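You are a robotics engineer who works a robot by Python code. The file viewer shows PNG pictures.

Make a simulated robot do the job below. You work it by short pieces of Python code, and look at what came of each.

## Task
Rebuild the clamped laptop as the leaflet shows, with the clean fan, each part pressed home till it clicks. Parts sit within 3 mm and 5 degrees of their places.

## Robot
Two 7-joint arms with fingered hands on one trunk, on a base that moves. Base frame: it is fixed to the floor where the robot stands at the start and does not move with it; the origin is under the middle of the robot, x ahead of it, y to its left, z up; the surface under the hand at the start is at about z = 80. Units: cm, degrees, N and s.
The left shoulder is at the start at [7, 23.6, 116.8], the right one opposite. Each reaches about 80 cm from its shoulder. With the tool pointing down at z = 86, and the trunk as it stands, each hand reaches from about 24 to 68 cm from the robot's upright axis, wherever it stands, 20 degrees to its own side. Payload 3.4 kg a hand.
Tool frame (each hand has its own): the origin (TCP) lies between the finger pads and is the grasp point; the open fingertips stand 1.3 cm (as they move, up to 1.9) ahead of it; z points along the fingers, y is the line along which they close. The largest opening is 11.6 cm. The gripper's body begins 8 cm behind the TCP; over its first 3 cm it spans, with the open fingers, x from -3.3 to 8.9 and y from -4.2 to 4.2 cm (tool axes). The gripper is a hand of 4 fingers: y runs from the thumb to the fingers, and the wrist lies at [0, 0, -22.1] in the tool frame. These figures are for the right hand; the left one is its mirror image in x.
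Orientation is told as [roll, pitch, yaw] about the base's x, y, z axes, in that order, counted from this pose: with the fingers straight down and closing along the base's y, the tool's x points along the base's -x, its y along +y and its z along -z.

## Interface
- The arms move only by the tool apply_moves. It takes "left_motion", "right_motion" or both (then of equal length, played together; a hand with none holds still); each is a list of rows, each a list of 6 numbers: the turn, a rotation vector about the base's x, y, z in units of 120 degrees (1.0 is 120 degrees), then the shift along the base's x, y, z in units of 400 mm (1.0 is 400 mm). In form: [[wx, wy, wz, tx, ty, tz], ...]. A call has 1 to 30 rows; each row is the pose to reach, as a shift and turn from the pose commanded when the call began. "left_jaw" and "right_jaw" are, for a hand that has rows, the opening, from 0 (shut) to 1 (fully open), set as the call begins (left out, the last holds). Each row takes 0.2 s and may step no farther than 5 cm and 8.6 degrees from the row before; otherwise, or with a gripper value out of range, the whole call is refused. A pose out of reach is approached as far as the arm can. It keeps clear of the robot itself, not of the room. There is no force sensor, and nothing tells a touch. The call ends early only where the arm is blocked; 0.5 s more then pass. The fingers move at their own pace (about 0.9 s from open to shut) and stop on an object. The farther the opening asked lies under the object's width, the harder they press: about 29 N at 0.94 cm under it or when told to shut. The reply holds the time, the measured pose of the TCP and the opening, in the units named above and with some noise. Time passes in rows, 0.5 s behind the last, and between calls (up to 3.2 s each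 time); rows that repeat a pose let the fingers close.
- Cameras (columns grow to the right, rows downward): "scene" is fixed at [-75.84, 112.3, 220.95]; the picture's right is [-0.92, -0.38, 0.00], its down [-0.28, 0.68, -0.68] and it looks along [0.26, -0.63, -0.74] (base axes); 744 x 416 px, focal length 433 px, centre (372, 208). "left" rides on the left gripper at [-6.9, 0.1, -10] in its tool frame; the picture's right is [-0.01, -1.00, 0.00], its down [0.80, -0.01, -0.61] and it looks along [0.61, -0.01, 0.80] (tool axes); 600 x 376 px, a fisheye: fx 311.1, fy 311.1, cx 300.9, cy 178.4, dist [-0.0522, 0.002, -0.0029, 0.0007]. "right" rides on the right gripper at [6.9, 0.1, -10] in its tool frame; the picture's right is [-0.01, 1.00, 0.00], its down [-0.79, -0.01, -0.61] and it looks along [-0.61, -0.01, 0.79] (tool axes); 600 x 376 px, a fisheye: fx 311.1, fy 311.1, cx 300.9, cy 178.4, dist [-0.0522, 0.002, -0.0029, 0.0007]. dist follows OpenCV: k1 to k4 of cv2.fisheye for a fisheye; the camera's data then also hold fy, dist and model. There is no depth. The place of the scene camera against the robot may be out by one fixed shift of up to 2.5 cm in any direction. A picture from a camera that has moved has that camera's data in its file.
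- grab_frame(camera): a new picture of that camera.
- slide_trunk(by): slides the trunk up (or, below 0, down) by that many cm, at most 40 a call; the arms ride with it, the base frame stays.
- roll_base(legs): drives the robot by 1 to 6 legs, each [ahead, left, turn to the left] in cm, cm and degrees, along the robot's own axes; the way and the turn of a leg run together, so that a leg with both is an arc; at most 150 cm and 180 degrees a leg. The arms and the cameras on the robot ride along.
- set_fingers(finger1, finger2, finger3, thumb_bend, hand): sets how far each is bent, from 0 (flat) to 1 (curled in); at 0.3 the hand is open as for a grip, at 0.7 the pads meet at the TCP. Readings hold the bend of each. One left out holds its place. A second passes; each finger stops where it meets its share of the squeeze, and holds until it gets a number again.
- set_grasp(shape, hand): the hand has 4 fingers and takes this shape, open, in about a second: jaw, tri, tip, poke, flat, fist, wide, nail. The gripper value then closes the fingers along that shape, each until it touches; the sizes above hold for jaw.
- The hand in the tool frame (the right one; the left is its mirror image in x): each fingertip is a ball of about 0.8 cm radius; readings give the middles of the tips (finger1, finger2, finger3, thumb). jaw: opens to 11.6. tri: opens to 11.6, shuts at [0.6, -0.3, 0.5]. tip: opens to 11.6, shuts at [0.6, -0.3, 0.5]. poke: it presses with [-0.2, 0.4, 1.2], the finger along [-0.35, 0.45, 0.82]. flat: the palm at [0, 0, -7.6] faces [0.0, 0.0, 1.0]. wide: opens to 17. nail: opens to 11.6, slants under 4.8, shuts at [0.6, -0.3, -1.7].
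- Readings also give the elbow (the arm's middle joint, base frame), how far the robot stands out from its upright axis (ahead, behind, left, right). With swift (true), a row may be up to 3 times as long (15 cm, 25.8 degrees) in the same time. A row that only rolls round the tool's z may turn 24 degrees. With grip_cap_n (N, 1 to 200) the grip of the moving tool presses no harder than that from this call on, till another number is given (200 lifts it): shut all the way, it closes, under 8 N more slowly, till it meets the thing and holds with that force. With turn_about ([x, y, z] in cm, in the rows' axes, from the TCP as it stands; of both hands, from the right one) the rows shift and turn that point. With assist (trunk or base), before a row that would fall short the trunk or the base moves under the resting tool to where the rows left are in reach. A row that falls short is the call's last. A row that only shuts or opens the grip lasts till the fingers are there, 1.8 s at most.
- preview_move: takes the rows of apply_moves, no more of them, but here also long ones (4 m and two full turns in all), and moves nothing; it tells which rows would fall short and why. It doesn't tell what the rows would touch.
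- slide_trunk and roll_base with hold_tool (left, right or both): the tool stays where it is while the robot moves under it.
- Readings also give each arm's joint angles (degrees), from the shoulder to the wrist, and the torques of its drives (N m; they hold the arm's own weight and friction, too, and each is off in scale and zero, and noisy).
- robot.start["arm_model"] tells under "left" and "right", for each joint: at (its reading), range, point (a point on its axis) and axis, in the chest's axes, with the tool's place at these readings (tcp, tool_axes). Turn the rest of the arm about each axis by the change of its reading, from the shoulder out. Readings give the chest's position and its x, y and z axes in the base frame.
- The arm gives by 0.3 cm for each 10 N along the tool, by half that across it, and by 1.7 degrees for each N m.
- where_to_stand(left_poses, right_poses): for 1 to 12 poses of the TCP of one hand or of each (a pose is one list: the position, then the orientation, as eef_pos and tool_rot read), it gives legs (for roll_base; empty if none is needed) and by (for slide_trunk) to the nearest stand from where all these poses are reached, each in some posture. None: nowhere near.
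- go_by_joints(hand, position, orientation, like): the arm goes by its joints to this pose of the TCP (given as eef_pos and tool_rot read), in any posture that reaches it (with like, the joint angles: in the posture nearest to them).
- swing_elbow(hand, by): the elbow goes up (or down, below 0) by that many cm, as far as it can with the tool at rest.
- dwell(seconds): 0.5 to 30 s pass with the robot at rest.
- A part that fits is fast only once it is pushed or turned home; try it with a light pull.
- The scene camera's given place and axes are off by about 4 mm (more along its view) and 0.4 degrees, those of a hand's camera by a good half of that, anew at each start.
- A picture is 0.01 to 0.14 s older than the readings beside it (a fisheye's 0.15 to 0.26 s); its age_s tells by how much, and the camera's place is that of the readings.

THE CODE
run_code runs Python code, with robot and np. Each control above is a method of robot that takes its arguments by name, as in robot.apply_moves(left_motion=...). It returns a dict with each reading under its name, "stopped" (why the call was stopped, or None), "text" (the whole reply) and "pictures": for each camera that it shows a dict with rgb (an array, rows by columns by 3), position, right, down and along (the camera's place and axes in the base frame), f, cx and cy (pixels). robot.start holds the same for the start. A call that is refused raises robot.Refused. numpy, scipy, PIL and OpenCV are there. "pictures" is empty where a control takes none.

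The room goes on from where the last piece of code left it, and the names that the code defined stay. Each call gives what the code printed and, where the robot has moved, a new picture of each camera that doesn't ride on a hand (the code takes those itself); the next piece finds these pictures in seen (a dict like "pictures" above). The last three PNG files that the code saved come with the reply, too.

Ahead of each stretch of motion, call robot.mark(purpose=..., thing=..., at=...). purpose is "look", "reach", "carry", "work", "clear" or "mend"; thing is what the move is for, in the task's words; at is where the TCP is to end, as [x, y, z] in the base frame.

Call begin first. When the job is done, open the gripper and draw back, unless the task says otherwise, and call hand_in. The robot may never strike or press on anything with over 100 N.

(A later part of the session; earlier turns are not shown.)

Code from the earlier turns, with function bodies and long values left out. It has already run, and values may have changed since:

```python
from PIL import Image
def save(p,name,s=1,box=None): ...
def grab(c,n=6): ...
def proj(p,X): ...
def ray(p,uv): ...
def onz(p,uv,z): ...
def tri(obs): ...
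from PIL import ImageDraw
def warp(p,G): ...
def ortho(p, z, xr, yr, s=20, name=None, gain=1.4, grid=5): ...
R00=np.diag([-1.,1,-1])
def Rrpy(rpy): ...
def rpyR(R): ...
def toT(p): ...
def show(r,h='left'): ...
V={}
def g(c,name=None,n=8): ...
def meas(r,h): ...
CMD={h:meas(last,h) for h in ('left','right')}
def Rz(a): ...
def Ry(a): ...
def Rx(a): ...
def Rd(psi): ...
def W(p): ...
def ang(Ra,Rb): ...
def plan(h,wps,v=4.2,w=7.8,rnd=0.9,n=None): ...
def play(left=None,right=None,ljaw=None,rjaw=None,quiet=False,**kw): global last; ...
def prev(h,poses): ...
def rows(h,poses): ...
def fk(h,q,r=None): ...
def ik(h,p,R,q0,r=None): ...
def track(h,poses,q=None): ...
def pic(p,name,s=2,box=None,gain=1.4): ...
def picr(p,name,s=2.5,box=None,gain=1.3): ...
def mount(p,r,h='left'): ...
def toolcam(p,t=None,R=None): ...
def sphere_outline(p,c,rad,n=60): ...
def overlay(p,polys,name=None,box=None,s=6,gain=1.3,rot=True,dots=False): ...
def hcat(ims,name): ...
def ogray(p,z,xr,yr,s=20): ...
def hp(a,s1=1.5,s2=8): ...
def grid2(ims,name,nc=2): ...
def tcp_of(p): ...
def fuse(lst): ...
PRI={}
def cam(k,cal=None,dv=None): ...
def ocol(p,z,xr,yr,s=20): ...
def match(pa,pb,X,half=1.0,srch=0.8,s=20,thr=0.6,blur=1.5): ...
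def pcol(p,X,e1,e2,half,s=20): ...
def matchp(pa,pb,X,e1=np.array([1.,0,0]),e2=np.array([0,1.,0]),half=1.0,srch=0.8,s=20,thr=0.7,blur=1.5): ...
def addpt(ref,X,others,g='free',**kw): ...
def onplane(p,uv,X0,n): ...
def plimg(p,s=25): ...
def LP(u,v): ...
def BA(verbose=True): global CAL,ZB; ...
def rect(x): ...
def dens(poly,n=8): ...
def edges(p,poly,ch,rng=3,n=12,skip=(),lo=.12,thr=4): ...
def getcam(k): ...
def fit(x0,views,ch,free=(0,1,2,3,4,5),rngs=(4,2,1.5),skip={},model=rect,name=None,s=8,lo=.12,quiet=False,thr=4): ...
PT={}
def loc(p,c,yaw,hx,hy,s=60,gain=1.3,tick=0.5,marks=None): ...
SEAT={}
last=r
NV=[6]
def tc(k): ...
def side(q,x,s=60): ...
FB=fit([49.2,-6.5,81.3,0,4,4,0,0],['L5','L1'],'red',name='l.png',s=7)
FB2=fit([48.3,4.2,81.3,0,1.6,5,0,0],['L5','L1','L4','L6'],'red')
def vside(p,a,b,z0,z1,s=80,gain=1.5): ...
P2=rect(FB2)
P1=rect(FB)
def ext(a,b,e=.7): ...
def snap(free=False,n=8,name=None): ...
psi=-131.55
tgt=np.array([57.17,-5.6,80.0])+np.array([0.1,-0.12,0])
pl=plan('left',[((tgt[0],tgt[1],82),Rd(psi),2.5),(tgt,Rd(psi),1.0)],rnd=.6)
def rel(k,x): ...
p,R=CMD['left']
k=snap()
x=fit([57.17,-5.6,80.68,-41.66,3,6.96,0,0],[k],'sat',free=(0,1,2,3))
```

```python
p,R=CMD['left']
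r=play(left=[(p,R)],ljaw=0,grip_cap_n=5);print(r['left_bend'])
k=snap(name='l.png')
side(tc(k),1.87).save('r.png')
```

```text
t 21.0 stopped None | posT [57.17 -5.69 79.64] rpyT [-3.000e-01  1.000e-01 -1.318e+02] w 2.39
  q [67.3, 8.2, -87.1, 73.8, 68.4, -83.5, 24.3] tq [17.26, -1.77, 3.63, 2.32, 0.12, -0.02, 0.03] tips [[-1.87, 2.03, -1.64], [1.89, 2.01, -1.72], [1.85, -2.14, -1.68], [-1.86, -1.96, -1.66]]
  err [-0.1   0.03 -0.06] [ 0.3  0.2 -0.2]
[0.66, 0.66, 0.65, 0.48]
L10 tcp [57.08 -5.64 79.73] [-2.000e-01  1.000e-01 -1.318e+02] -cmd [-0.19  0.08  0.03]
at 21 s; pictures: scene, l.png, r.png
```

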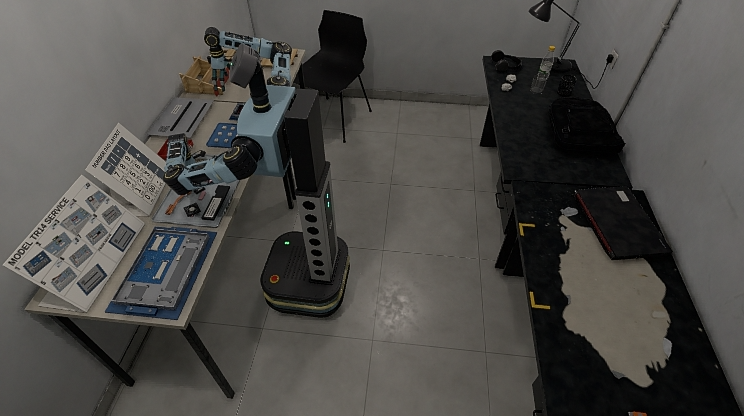

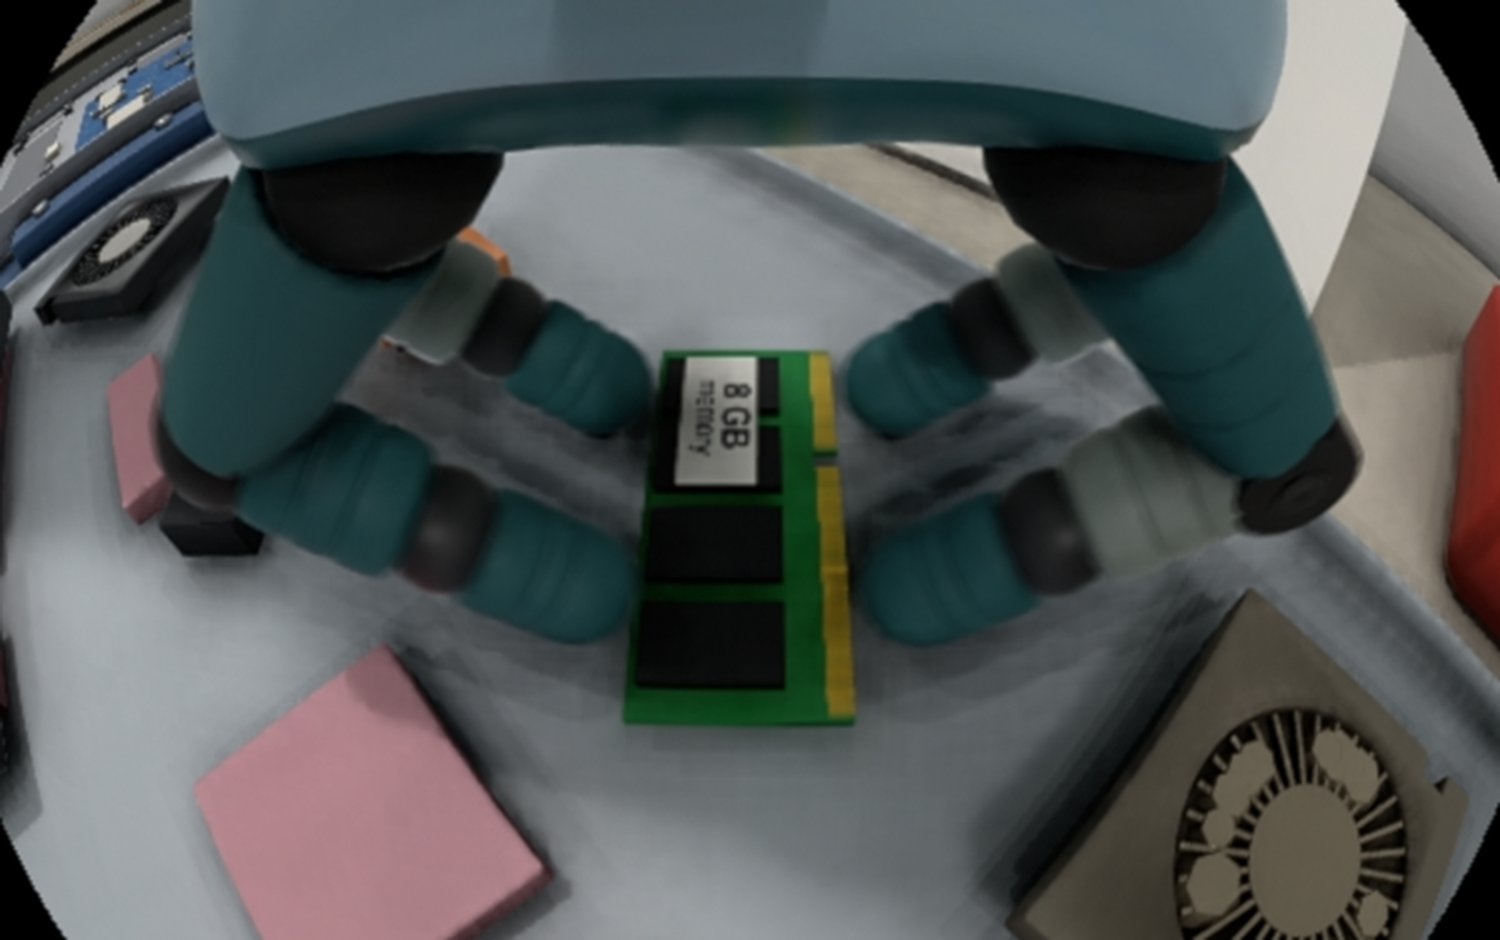

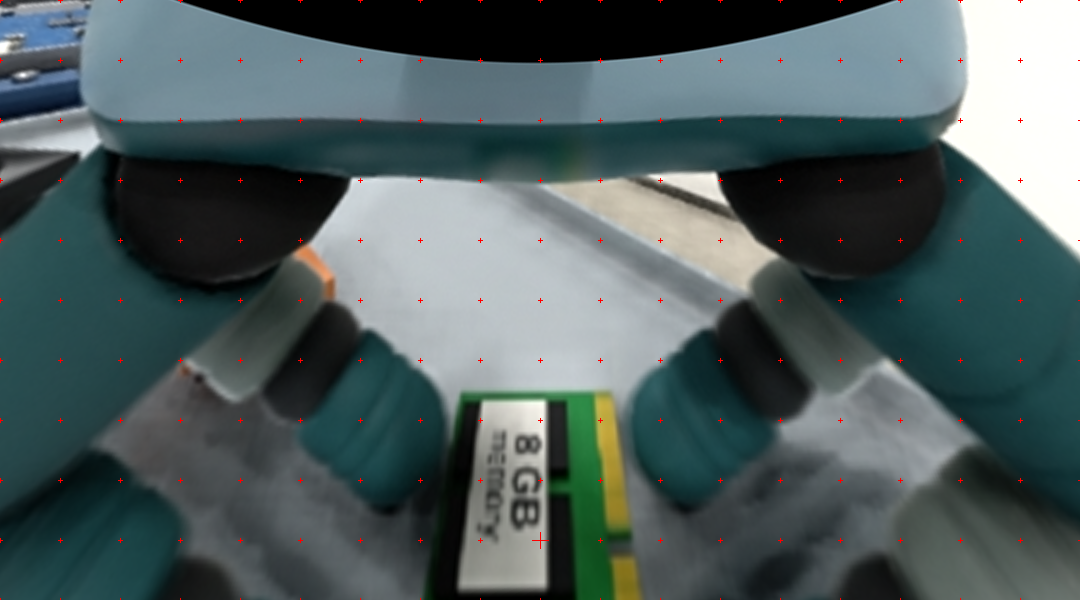

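```python
k=snap(name='l.png')
side(tc(k),1.87).save('r.png')
def fitT(k,x0,ch,**kw):
    return fit(x0,[flipT(k)],ch,**kw)
def flipT(k):
    # camera in a hand frame H with z up: H = tool frame turned by R00 (x_H=-x_tool, y_H=y_tool, z_H=-z_tool)
    q=tc(k)
    for a in ('position','right','down','along'): q[a]=R00@q[a]
    return q
x=fitT(k,[0,0,0.95,90,3,6.96,0,0],'sat',free=(0,1,2,3),name='s.png',s=5)
```

```text
L11 tcp [57.14 -5.75 79.72] [-2.000e-01  1.000e-01 -1.317e+02] -cmd [-0.13 -0.03  0.02]
[-0.02, -0.09, 1.01, 90.19, 3.0, 6.96, 0.0, 0.0] n 35 med 0.08
at 21 s; pictures: l.png, r.png, s.png
```

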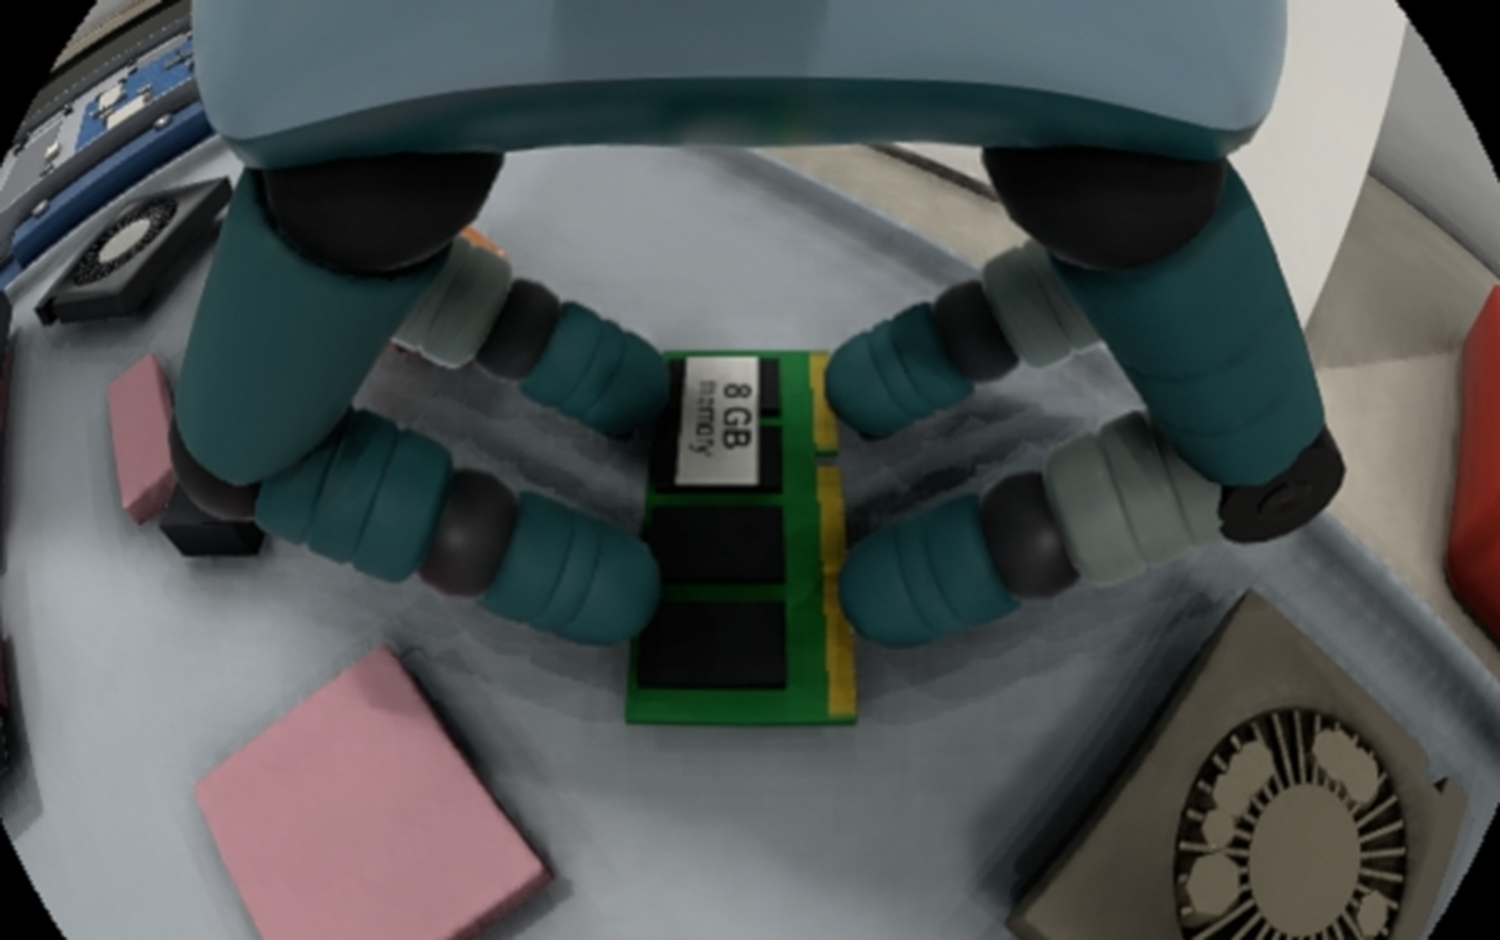

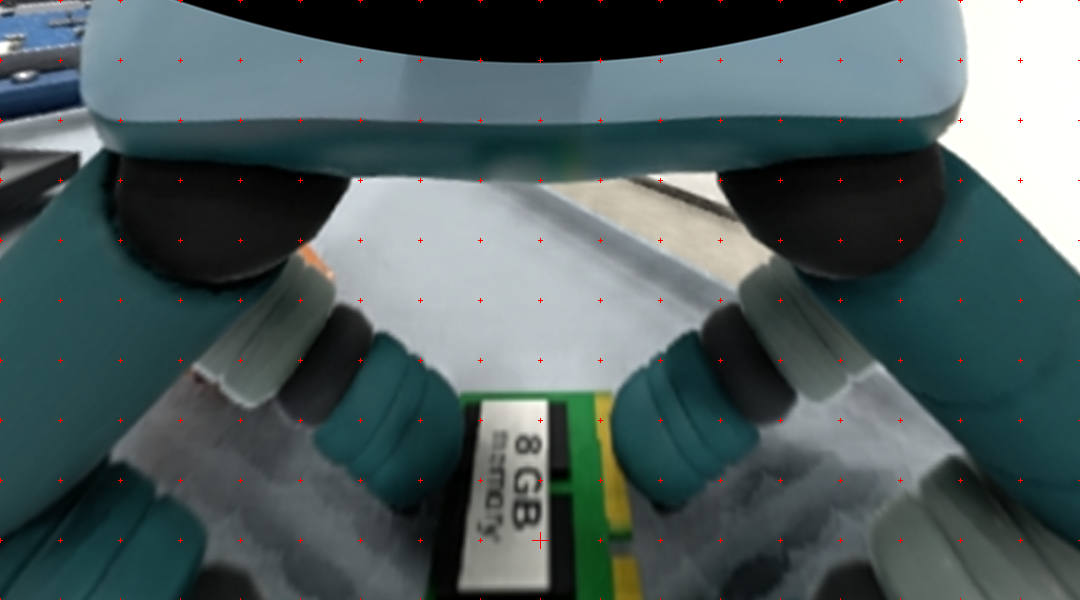

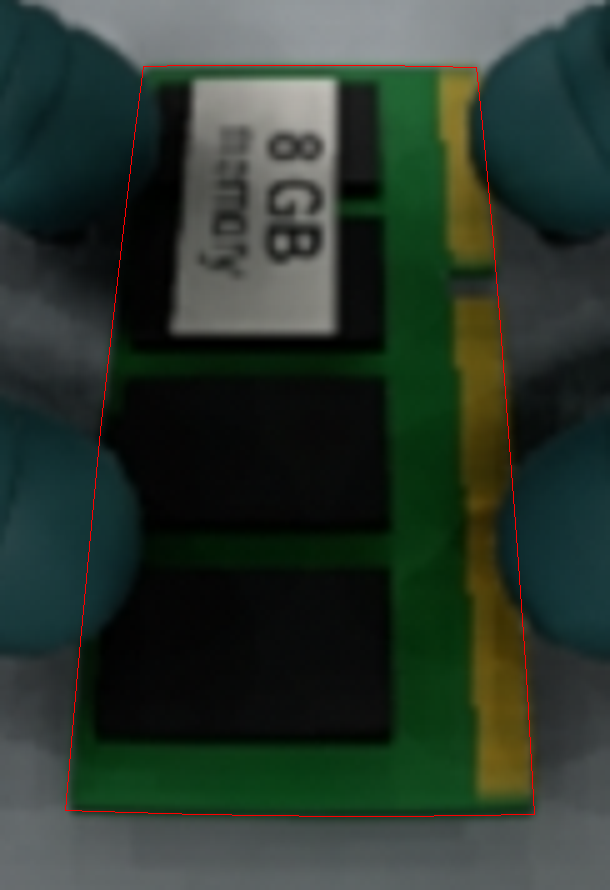

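```python
robot.mark(purpose='carry',thing='memory module',at=W((*SEAT['ram_far'][:2],82)))
p,R=CMD['left']
r=play(left=[(p+[0,0,z],R) for z in (0.4,1.2,2.0,2.8,3.2)]);print(r['left_bend'])
k=snap(name='l.png')
```

```text
t 22.9 stopped None | posT [57.27 -5.7  82.83] rpyT [-3.000e-01  1.000e-01 -1.318e+02] w 0.01
  q [69.6, 9.1, -85.0, 76.9, 69.9, -87.2, 25.5] tq [17.69, -1.7, 3.76, 2.67, 0.09, -0.04, -0.04] tips [[-1.92, 0.68, -1.83], [1.93, 0.61, -1.75], [1.89, -0.53, -1.76], [-1.85, -0.57, -1.74]]
  err [ 0.    0.02 -0.07] [ 0.3  0.2 -0.2]
[0.76, 0.76, 0.76, 0.56]
L12 tcp [57.29 -5.76 82.83] [-3.000e-01  1.000e-01 -1.318e+02] -cmd [ 0.02 -0.04 -0.07]
at 23 s; pictures: scene, l.png
```

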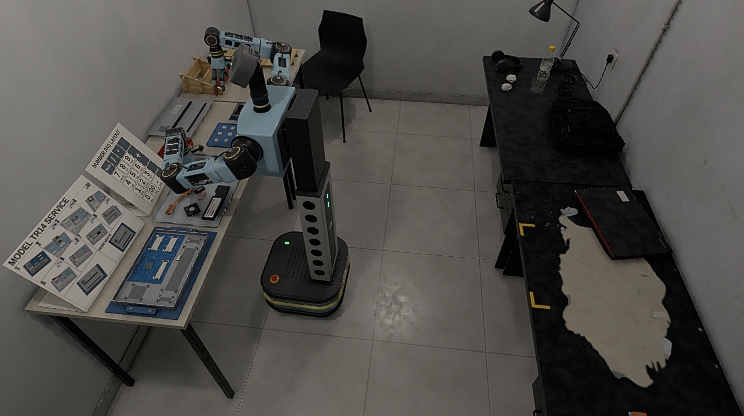

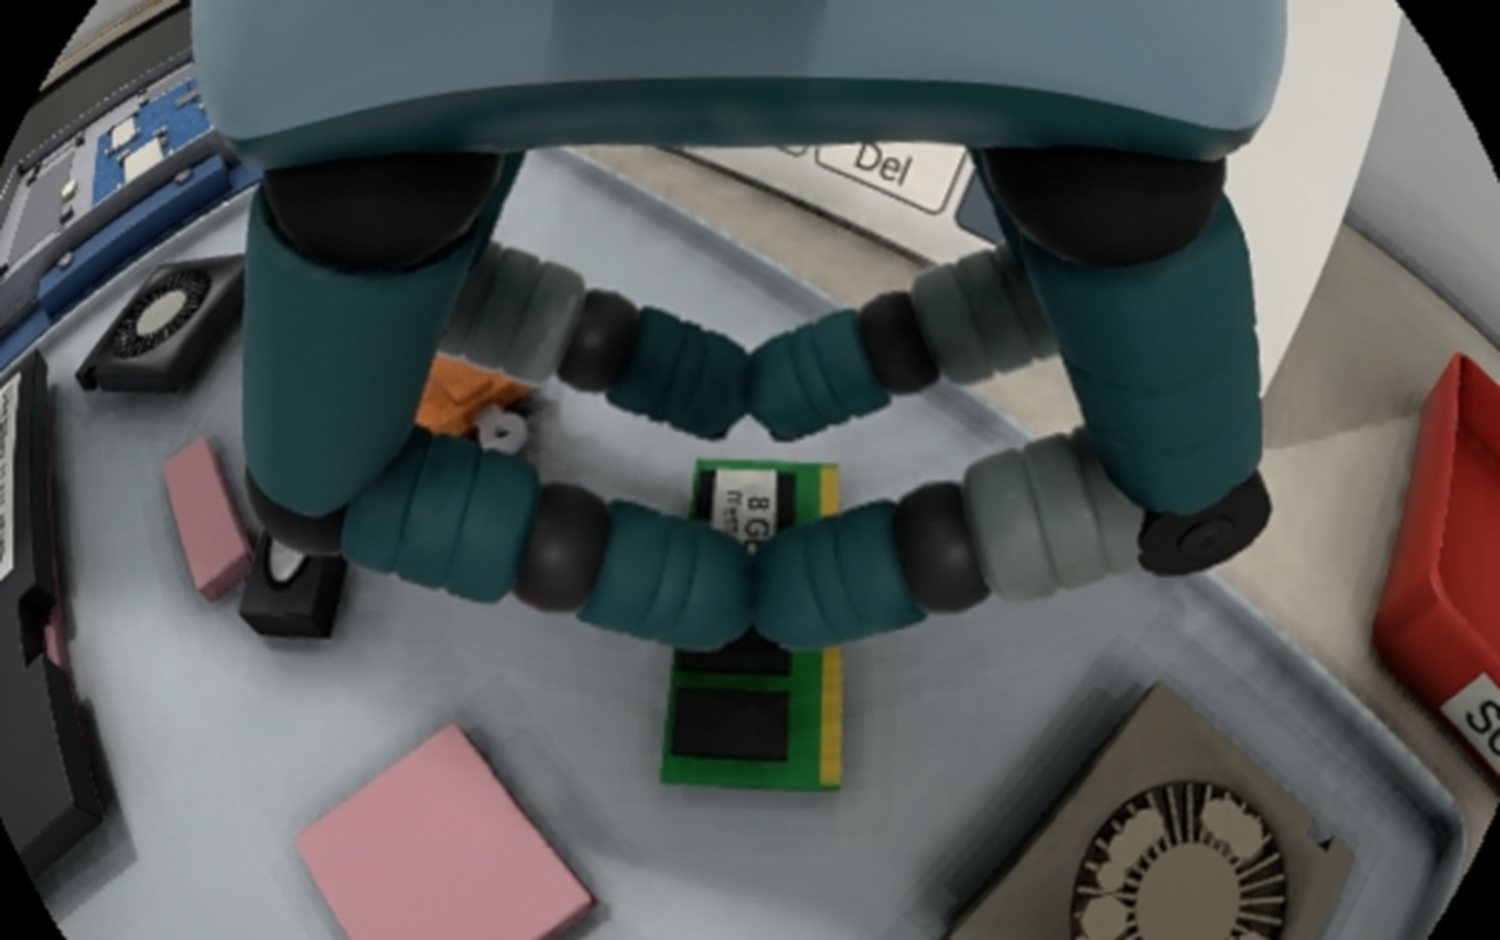

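```python
k=snap()
x=fit([57.1,-5.65,80.68,-43,3,6.96,0,0],[k],'sat',free=(0,1,3),rngs=(6,3,1.5),name='s.png',s=5)
PT['ramB']=x
picr(V[k],'r.png',s=10,box=(235,170,365,260),gain=1.8)
print(rel(k,x))
```

```text
L13 tcp [57.29 -5.76 82.83] [-3.000e-01  1.000e-01 -1.318e+02] -cmd [ 0.02 -0.04 -0.07]
[57.22, -5.61, 80.68, -44.23, 3.0, 6.96, 0.0, 0.0] n 24 med 0.11
[ 0.066 -0.144  2.153]
at 23 s; pictures: s.png, r.png
```

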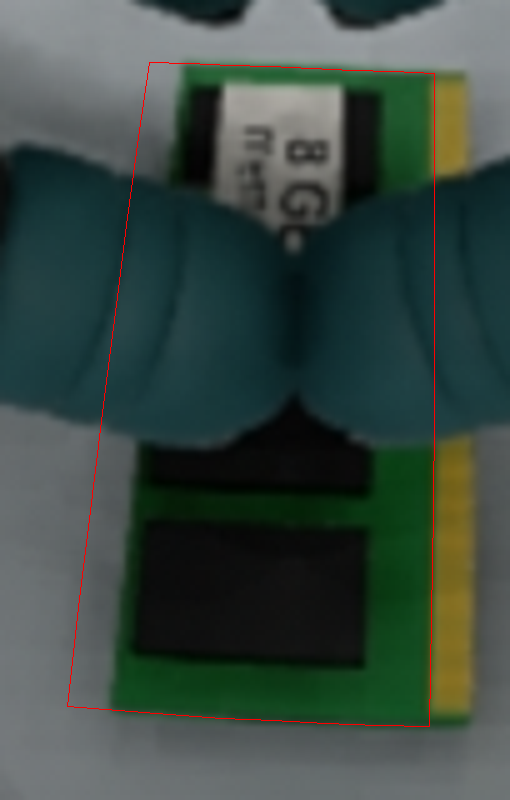

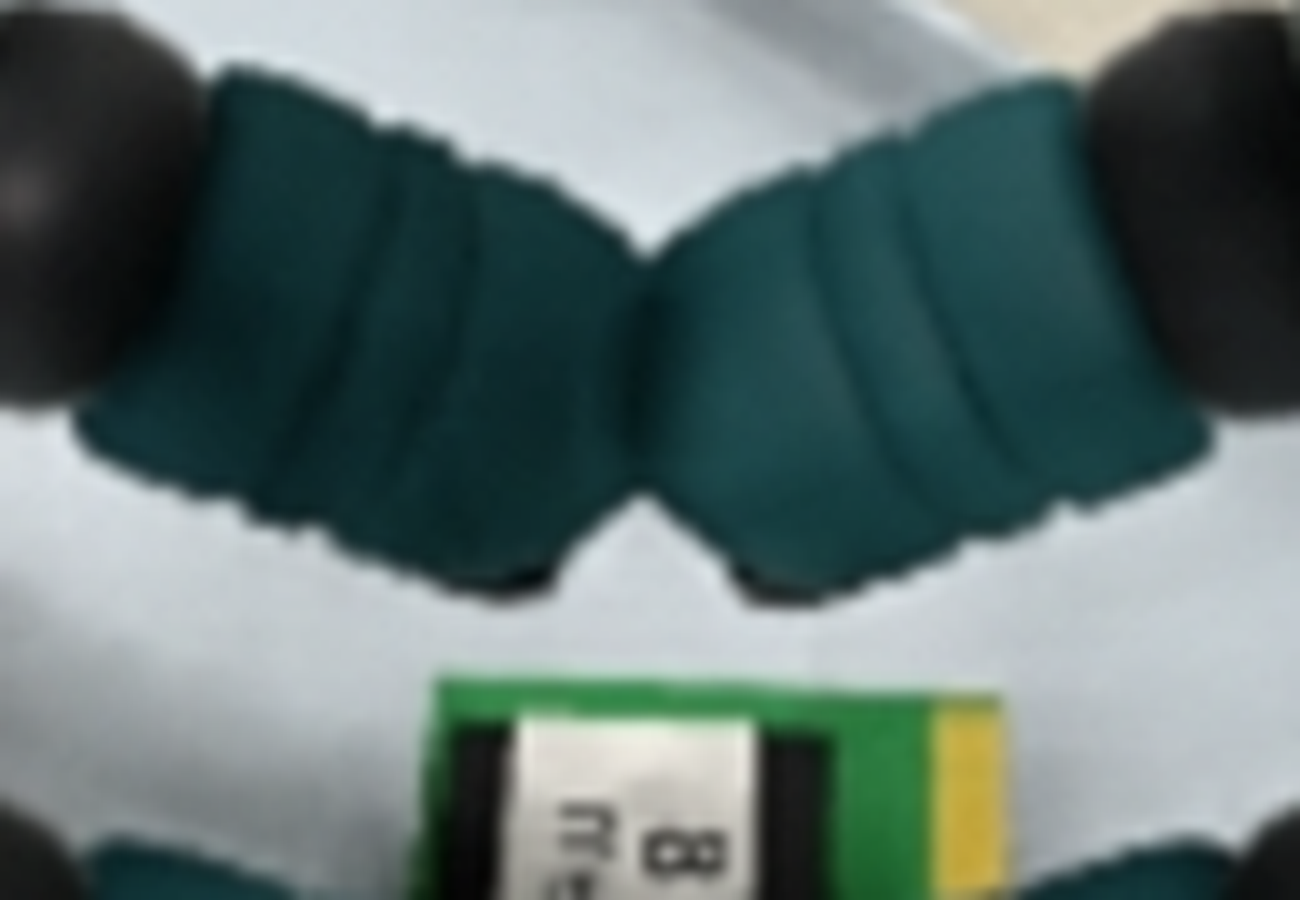

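```python
x0=x.copy();x0[:3]+=0.32*Rz(x[3])[:,0]
x=fit(x0,[k],'sat',free=(0,1,3),rngs=(3,1.5),name='s.png',s=5)
PT['ramB']=x;psi=x[3]-90
robot.mark(purpose='mend',thing='memory module',at=W((x[0],x[1],79.6)))
off=np.array([0.1,-0.05,0])
top=np.array([x[0],x[1],81.6])+off
pl=plan('left',[(top+[0,0,.6],Rd(psi),0.3),(top,Rd(psi),.6),(top+[0,0,-1.5],Rd(psi),.8),(top+[0,0,-2.0],Rd(psi),.3)],rnd=.4)
print(len(pl))
r=play(left=pl+pl[-1:],ljaw=3.9/11.6);print(r['left_bend'])
k=snap(name='l.png')
x=fitT(k,[0,0,0.95,90,3,6.96,0,0],'sat',free=(0,1,2,3))
```

```text
[57.47, -5.85, 80.68, -44.13, 3.0, 6.96, 0.0, 0.0] n 37 med 0.21
9
t 25.0 stopped None | posT [57.43 -5.87 79.79] rpyT [   0.     0.3 -134.3] w 3.88
  q [68.3, 7.9, -88.1, 73.2, 69.3, -82.7, 21.7] tq [14.95, -0.05, 3.3, 2.74, 0.1, -0.15, -0.07] tips [[-1.9, 2.66, -1.59], [1.88, 2.62, -1.62], [1.93, -2.58, -1.6], [-1.87, -2.54, -1.58]]
  err [-0.14  0.03  0.19] [ 0.2 -0.2 -0.2]
[0.6, 0.61, 0.61, 0.48]
L14 tcp [57.41 -5.94 79.76] [ 1.000e-01  2.000e-01 -1.343e+02] -cmd [-0.16 -0.04  0.16]
[0.09, -0.13, 0.93, 90.34, 3.0, 6.96, 0.0, 0.0] n 46 med 0.1
at 25 s; pictures: scene, s.png, l.png
```

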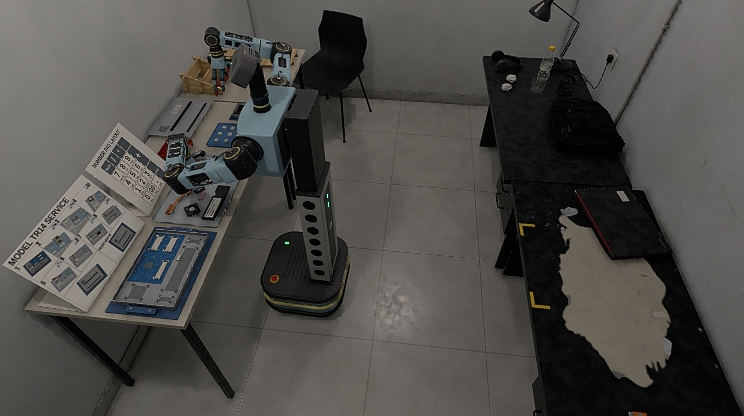

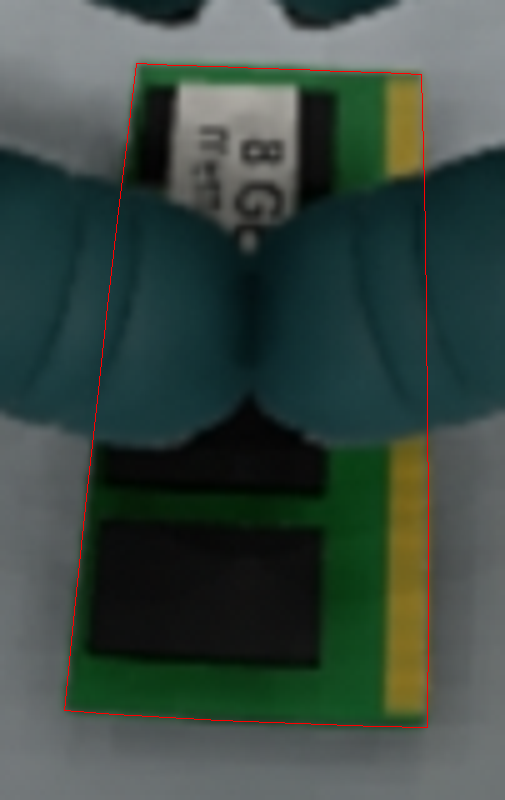

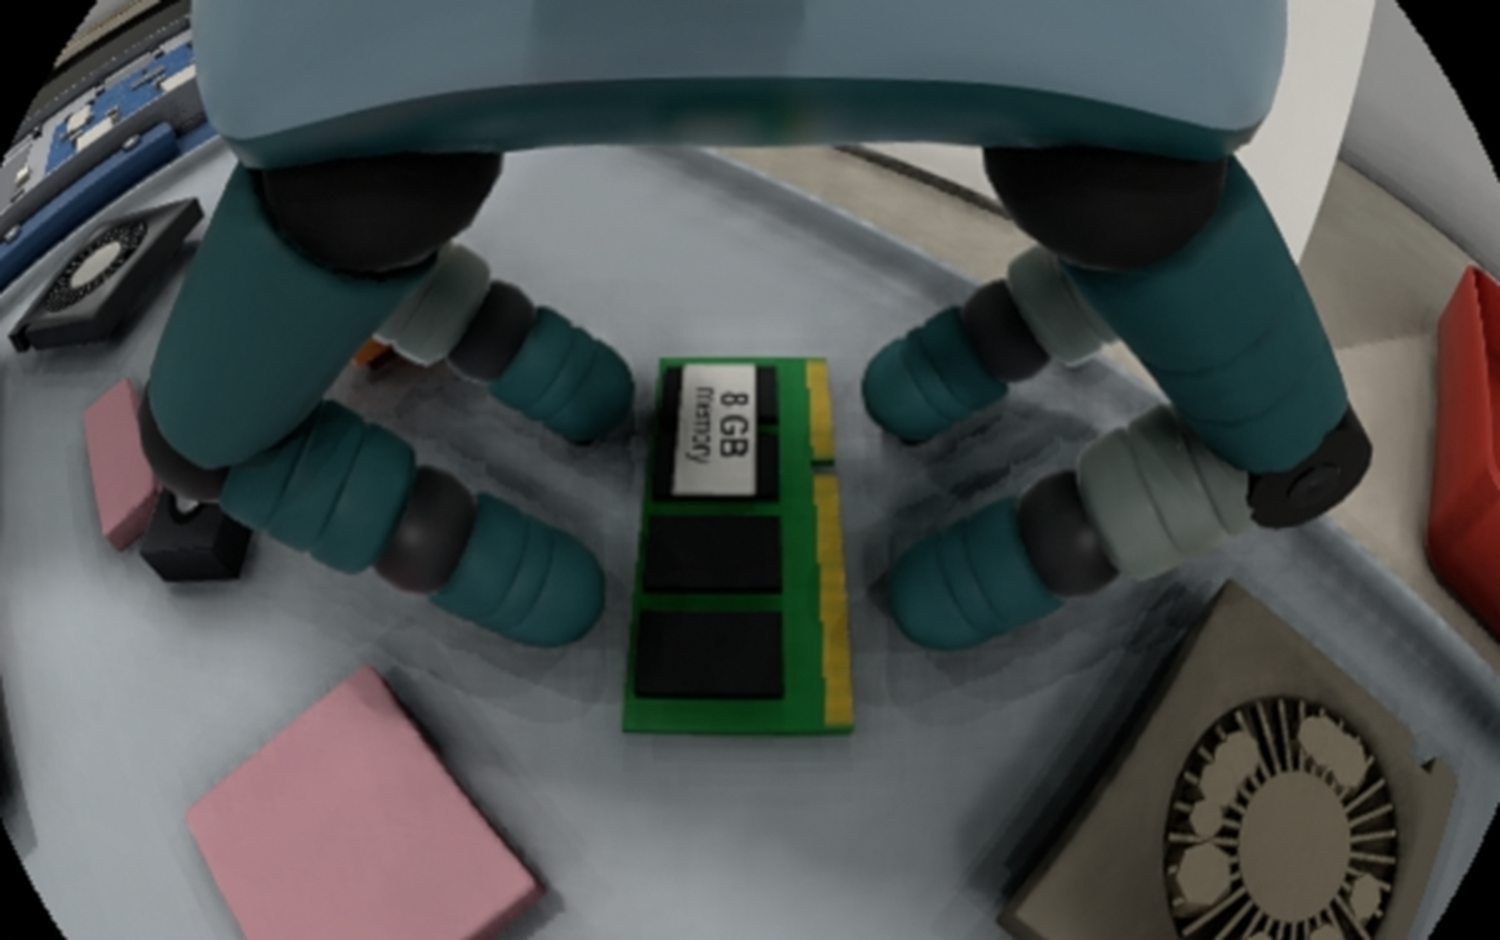

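```python
k=snap()
tips=np.array(last['left_fingertips']);tips=np.array([[-1.9,2.6,-1.6],[1.9,2.6,-1.6],[1.9,-2.6,-1.6],[-1.9,-2.6,-1.6]])
q=tc(k)
overlay(q,[sphere_outline(q,c,0.8) for c in tips],'l.png',box=(185,105,420,265),s=6.5,gain=2.2)
picr(V[k],'r.png',s=12,box=(250,75,360,120),gain=2.2)
```

```text
L15 tcp [57.41 -5.94 79.76] [ 1.000e-01  2.000e-01 -1.343e+02] -cmd [-0.16 -0.04  0.16]
at 25 s; pictures: l.png, r.png
```

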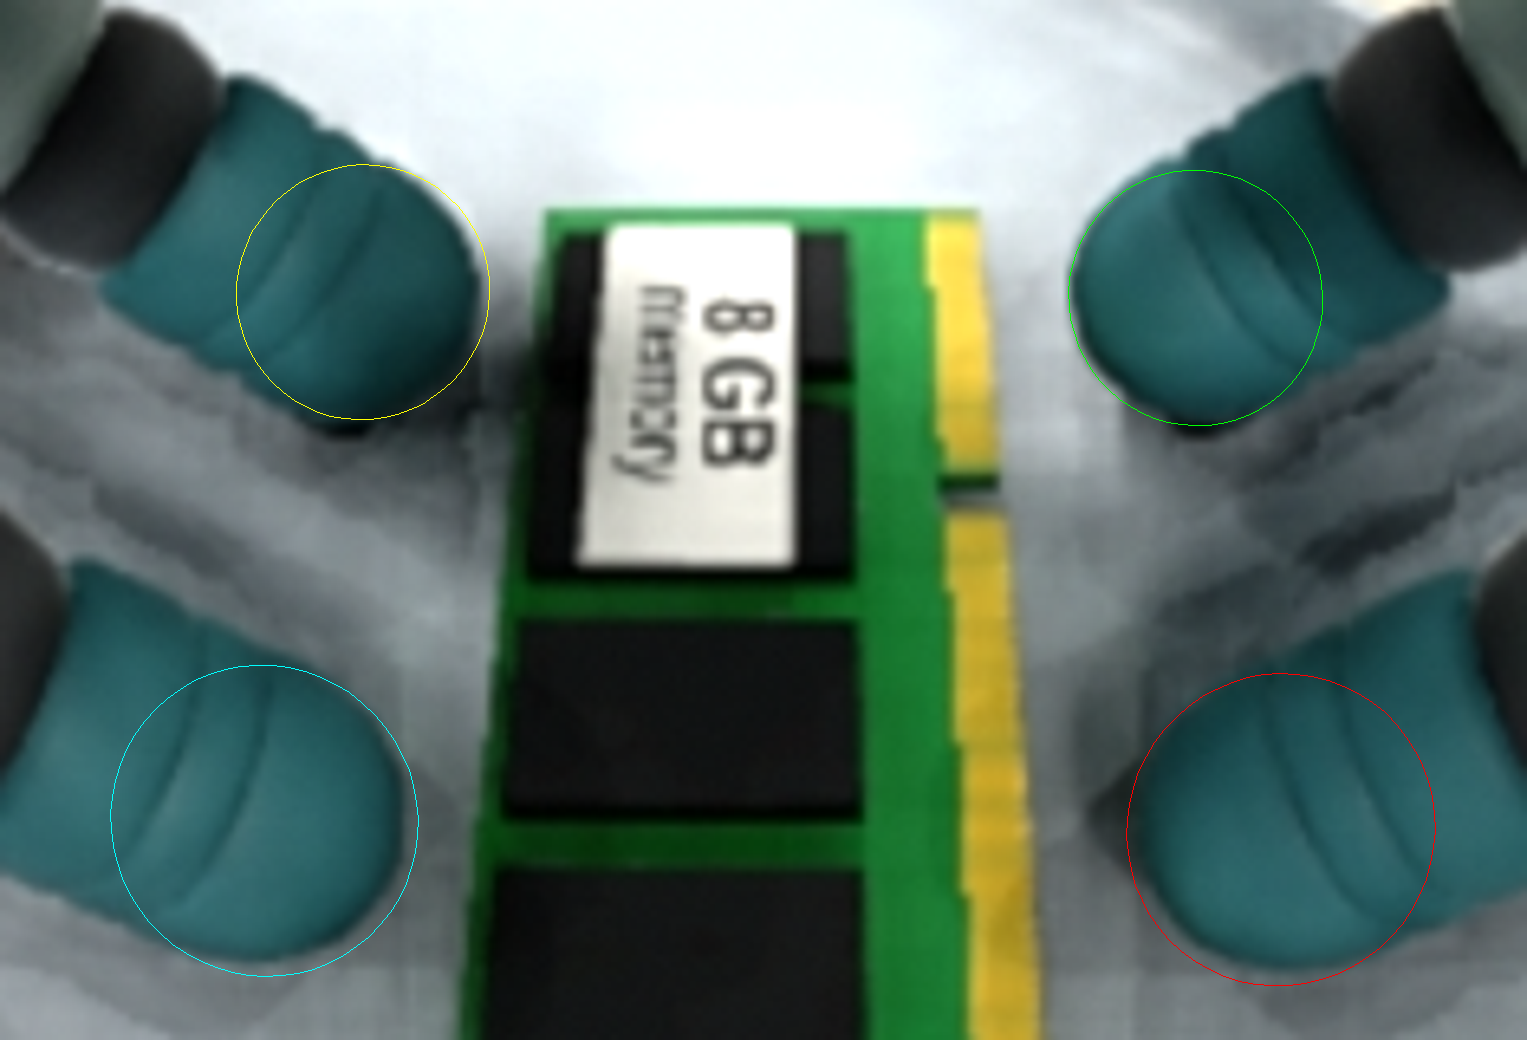

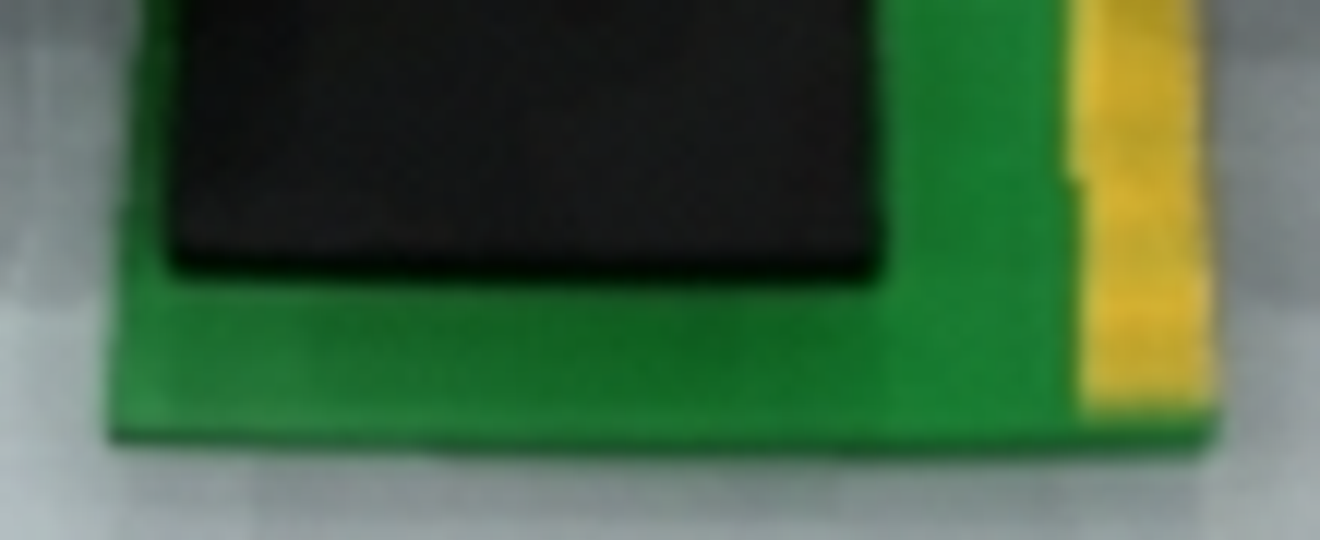

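```python
p,R=CMD['left']
r=play(left=[(p+[0,0,z],R) for z in (-.1,-.2,-.25,-.25,-.25,-.25)],ljaw=0,grip_cap_n=5);print(r['left_bend'])
k=snap(name='l.png')
x=fitT(k,[0,0,1.0,90,3,6.96,0,0],'sat',free=(0,1,2,3))
tips=np.array(last['left_fingertips']);q=tc(k)
overlay(q,[sphere_outline(q,c,0.8) for c in tips],'r.png',box=(185,105,420,265),s=6.5,gain=2.2)
```

```text
t 26.3 stopped None | posT [57.46 -5.79 79.54] rpyT [   0.     0.3 -134.3] w 1.87
  q [68.1, 7.8, -88.1, 73.0, 69.2, -82.5, 21.6] tq [14.29, -0.77, 3.22, 1.88, 0.15, -0.09, -0.06] tips [[-1.89, 1.84, -1.72], [1.84, 1.85, -1.7], [1.98, -1.67, -1.8], [-1.87, -1.76, -1.75]]
  err [-0.11  0.11  0.19] [ 0.2 -0.2 -0.2]
[0.68, 0.69, 0.69, 0.48]
L16 tcp [57.39 -5.87 79.68] [ 1.000e-01  2.000e-01 -1.343e+02] -cmd [-0.18  0.03  0.33]
[0.05, 0.05, 1.07, 90.89, 3.0, 6.96, 0.0, 0.0] n 31 med 0.1
at 26 s; pictures: scene, l.png, r.png
```

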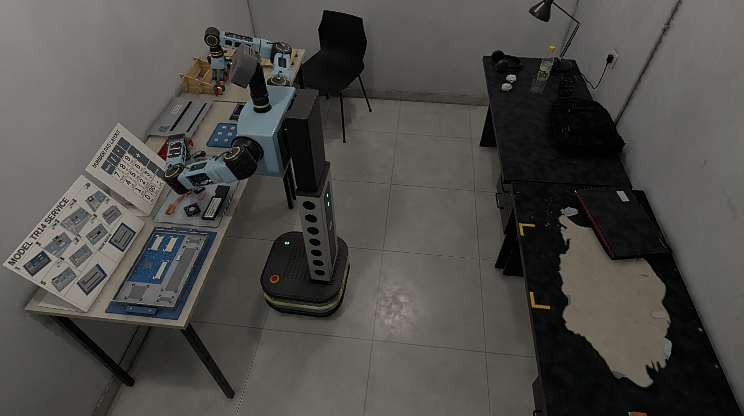

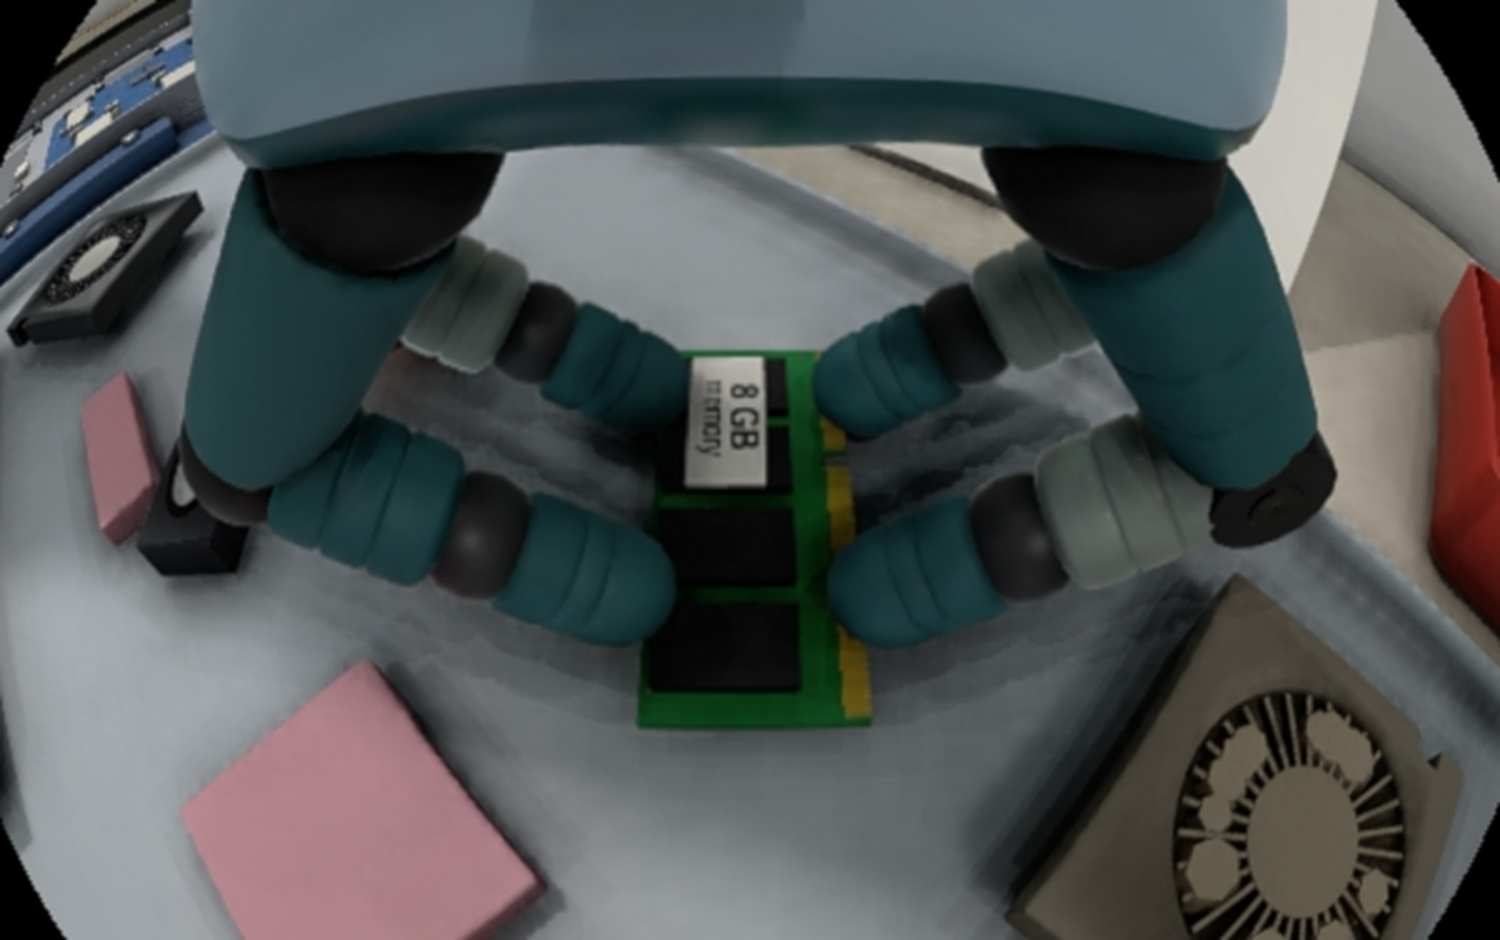

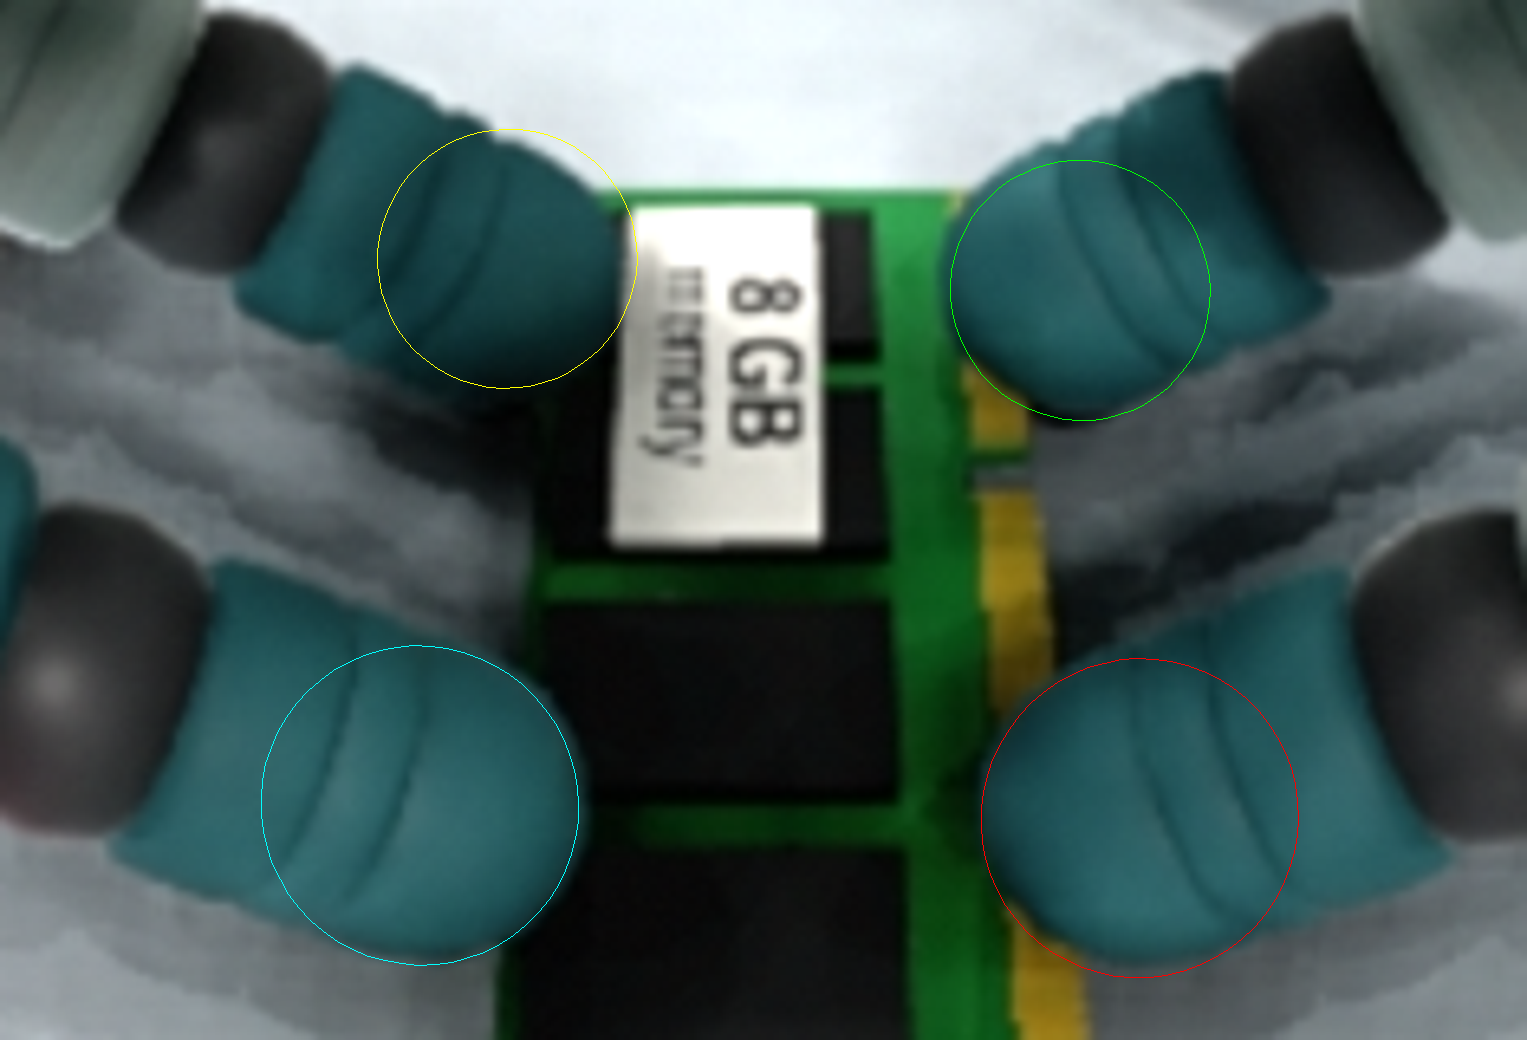

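```python
k=snap();x=fitT(k,[0,0,1.07,90,3,6.96,0,0],'sat',free=(0,1,2,3))
robot.mark(purpose='carry',thing='memory module',at=W((*SEAT['ram_far'][:2],82)))
p,R=CMD['left']
r=play(left=[(p+[0,0,z],R) for z in (0.3,0.7,1.2,1.5)]);print(r['left_bend'])
k=snap(name='l.png')
x=fitT(k,[0,0,1.07,90,3,6.96,0,0],'sat',free=(0,1,2,3))
```

```text
L17 tcp [57.39 -5.87 79.68] [ 1.000e-01  2.000e-01 -1.343e+02] -cmd [-0.18  0.03  0.33]
[0.05, 0.05, 1.07, 90.91, 3.0, 6.96, 0.0, 0.0] n 31 med 0.1
t 27.5 stopped None | posT [57.48 -5.85 80.81] rpyT [-1.000e-01  3.000e-01 -1.343e+02] w 1.89
  q [69.1, 8.1, -87.3, 74.2, 69.8, -84.1, 22.2] tq [18.23, -1.2, 4.04, 2.07, 0.08, -0.05, -0.02] tips [[-1.89, 1.84, -1.72], [1.84, 1.85, -1.7], [1.98, -1.67, -1.8], [-1.87, -1.76, -1.75]]
  err [-0.09  0.05 -0.04] [ 0.3 -0.1 -0.2]
[0.68, 0.69, 0.69, 0.48]
L18 tcp [57.46 -5.93 80.89] [   0.     0.3 -134.3] -cmd [-0.11 -0.03  0.04]
[0.04, 0.04, 1.1, 90.66, 3.0, 6.96, 0.0, 0.0] n 32 med 0.11
at 27 s; pictures: scene, l.png
```

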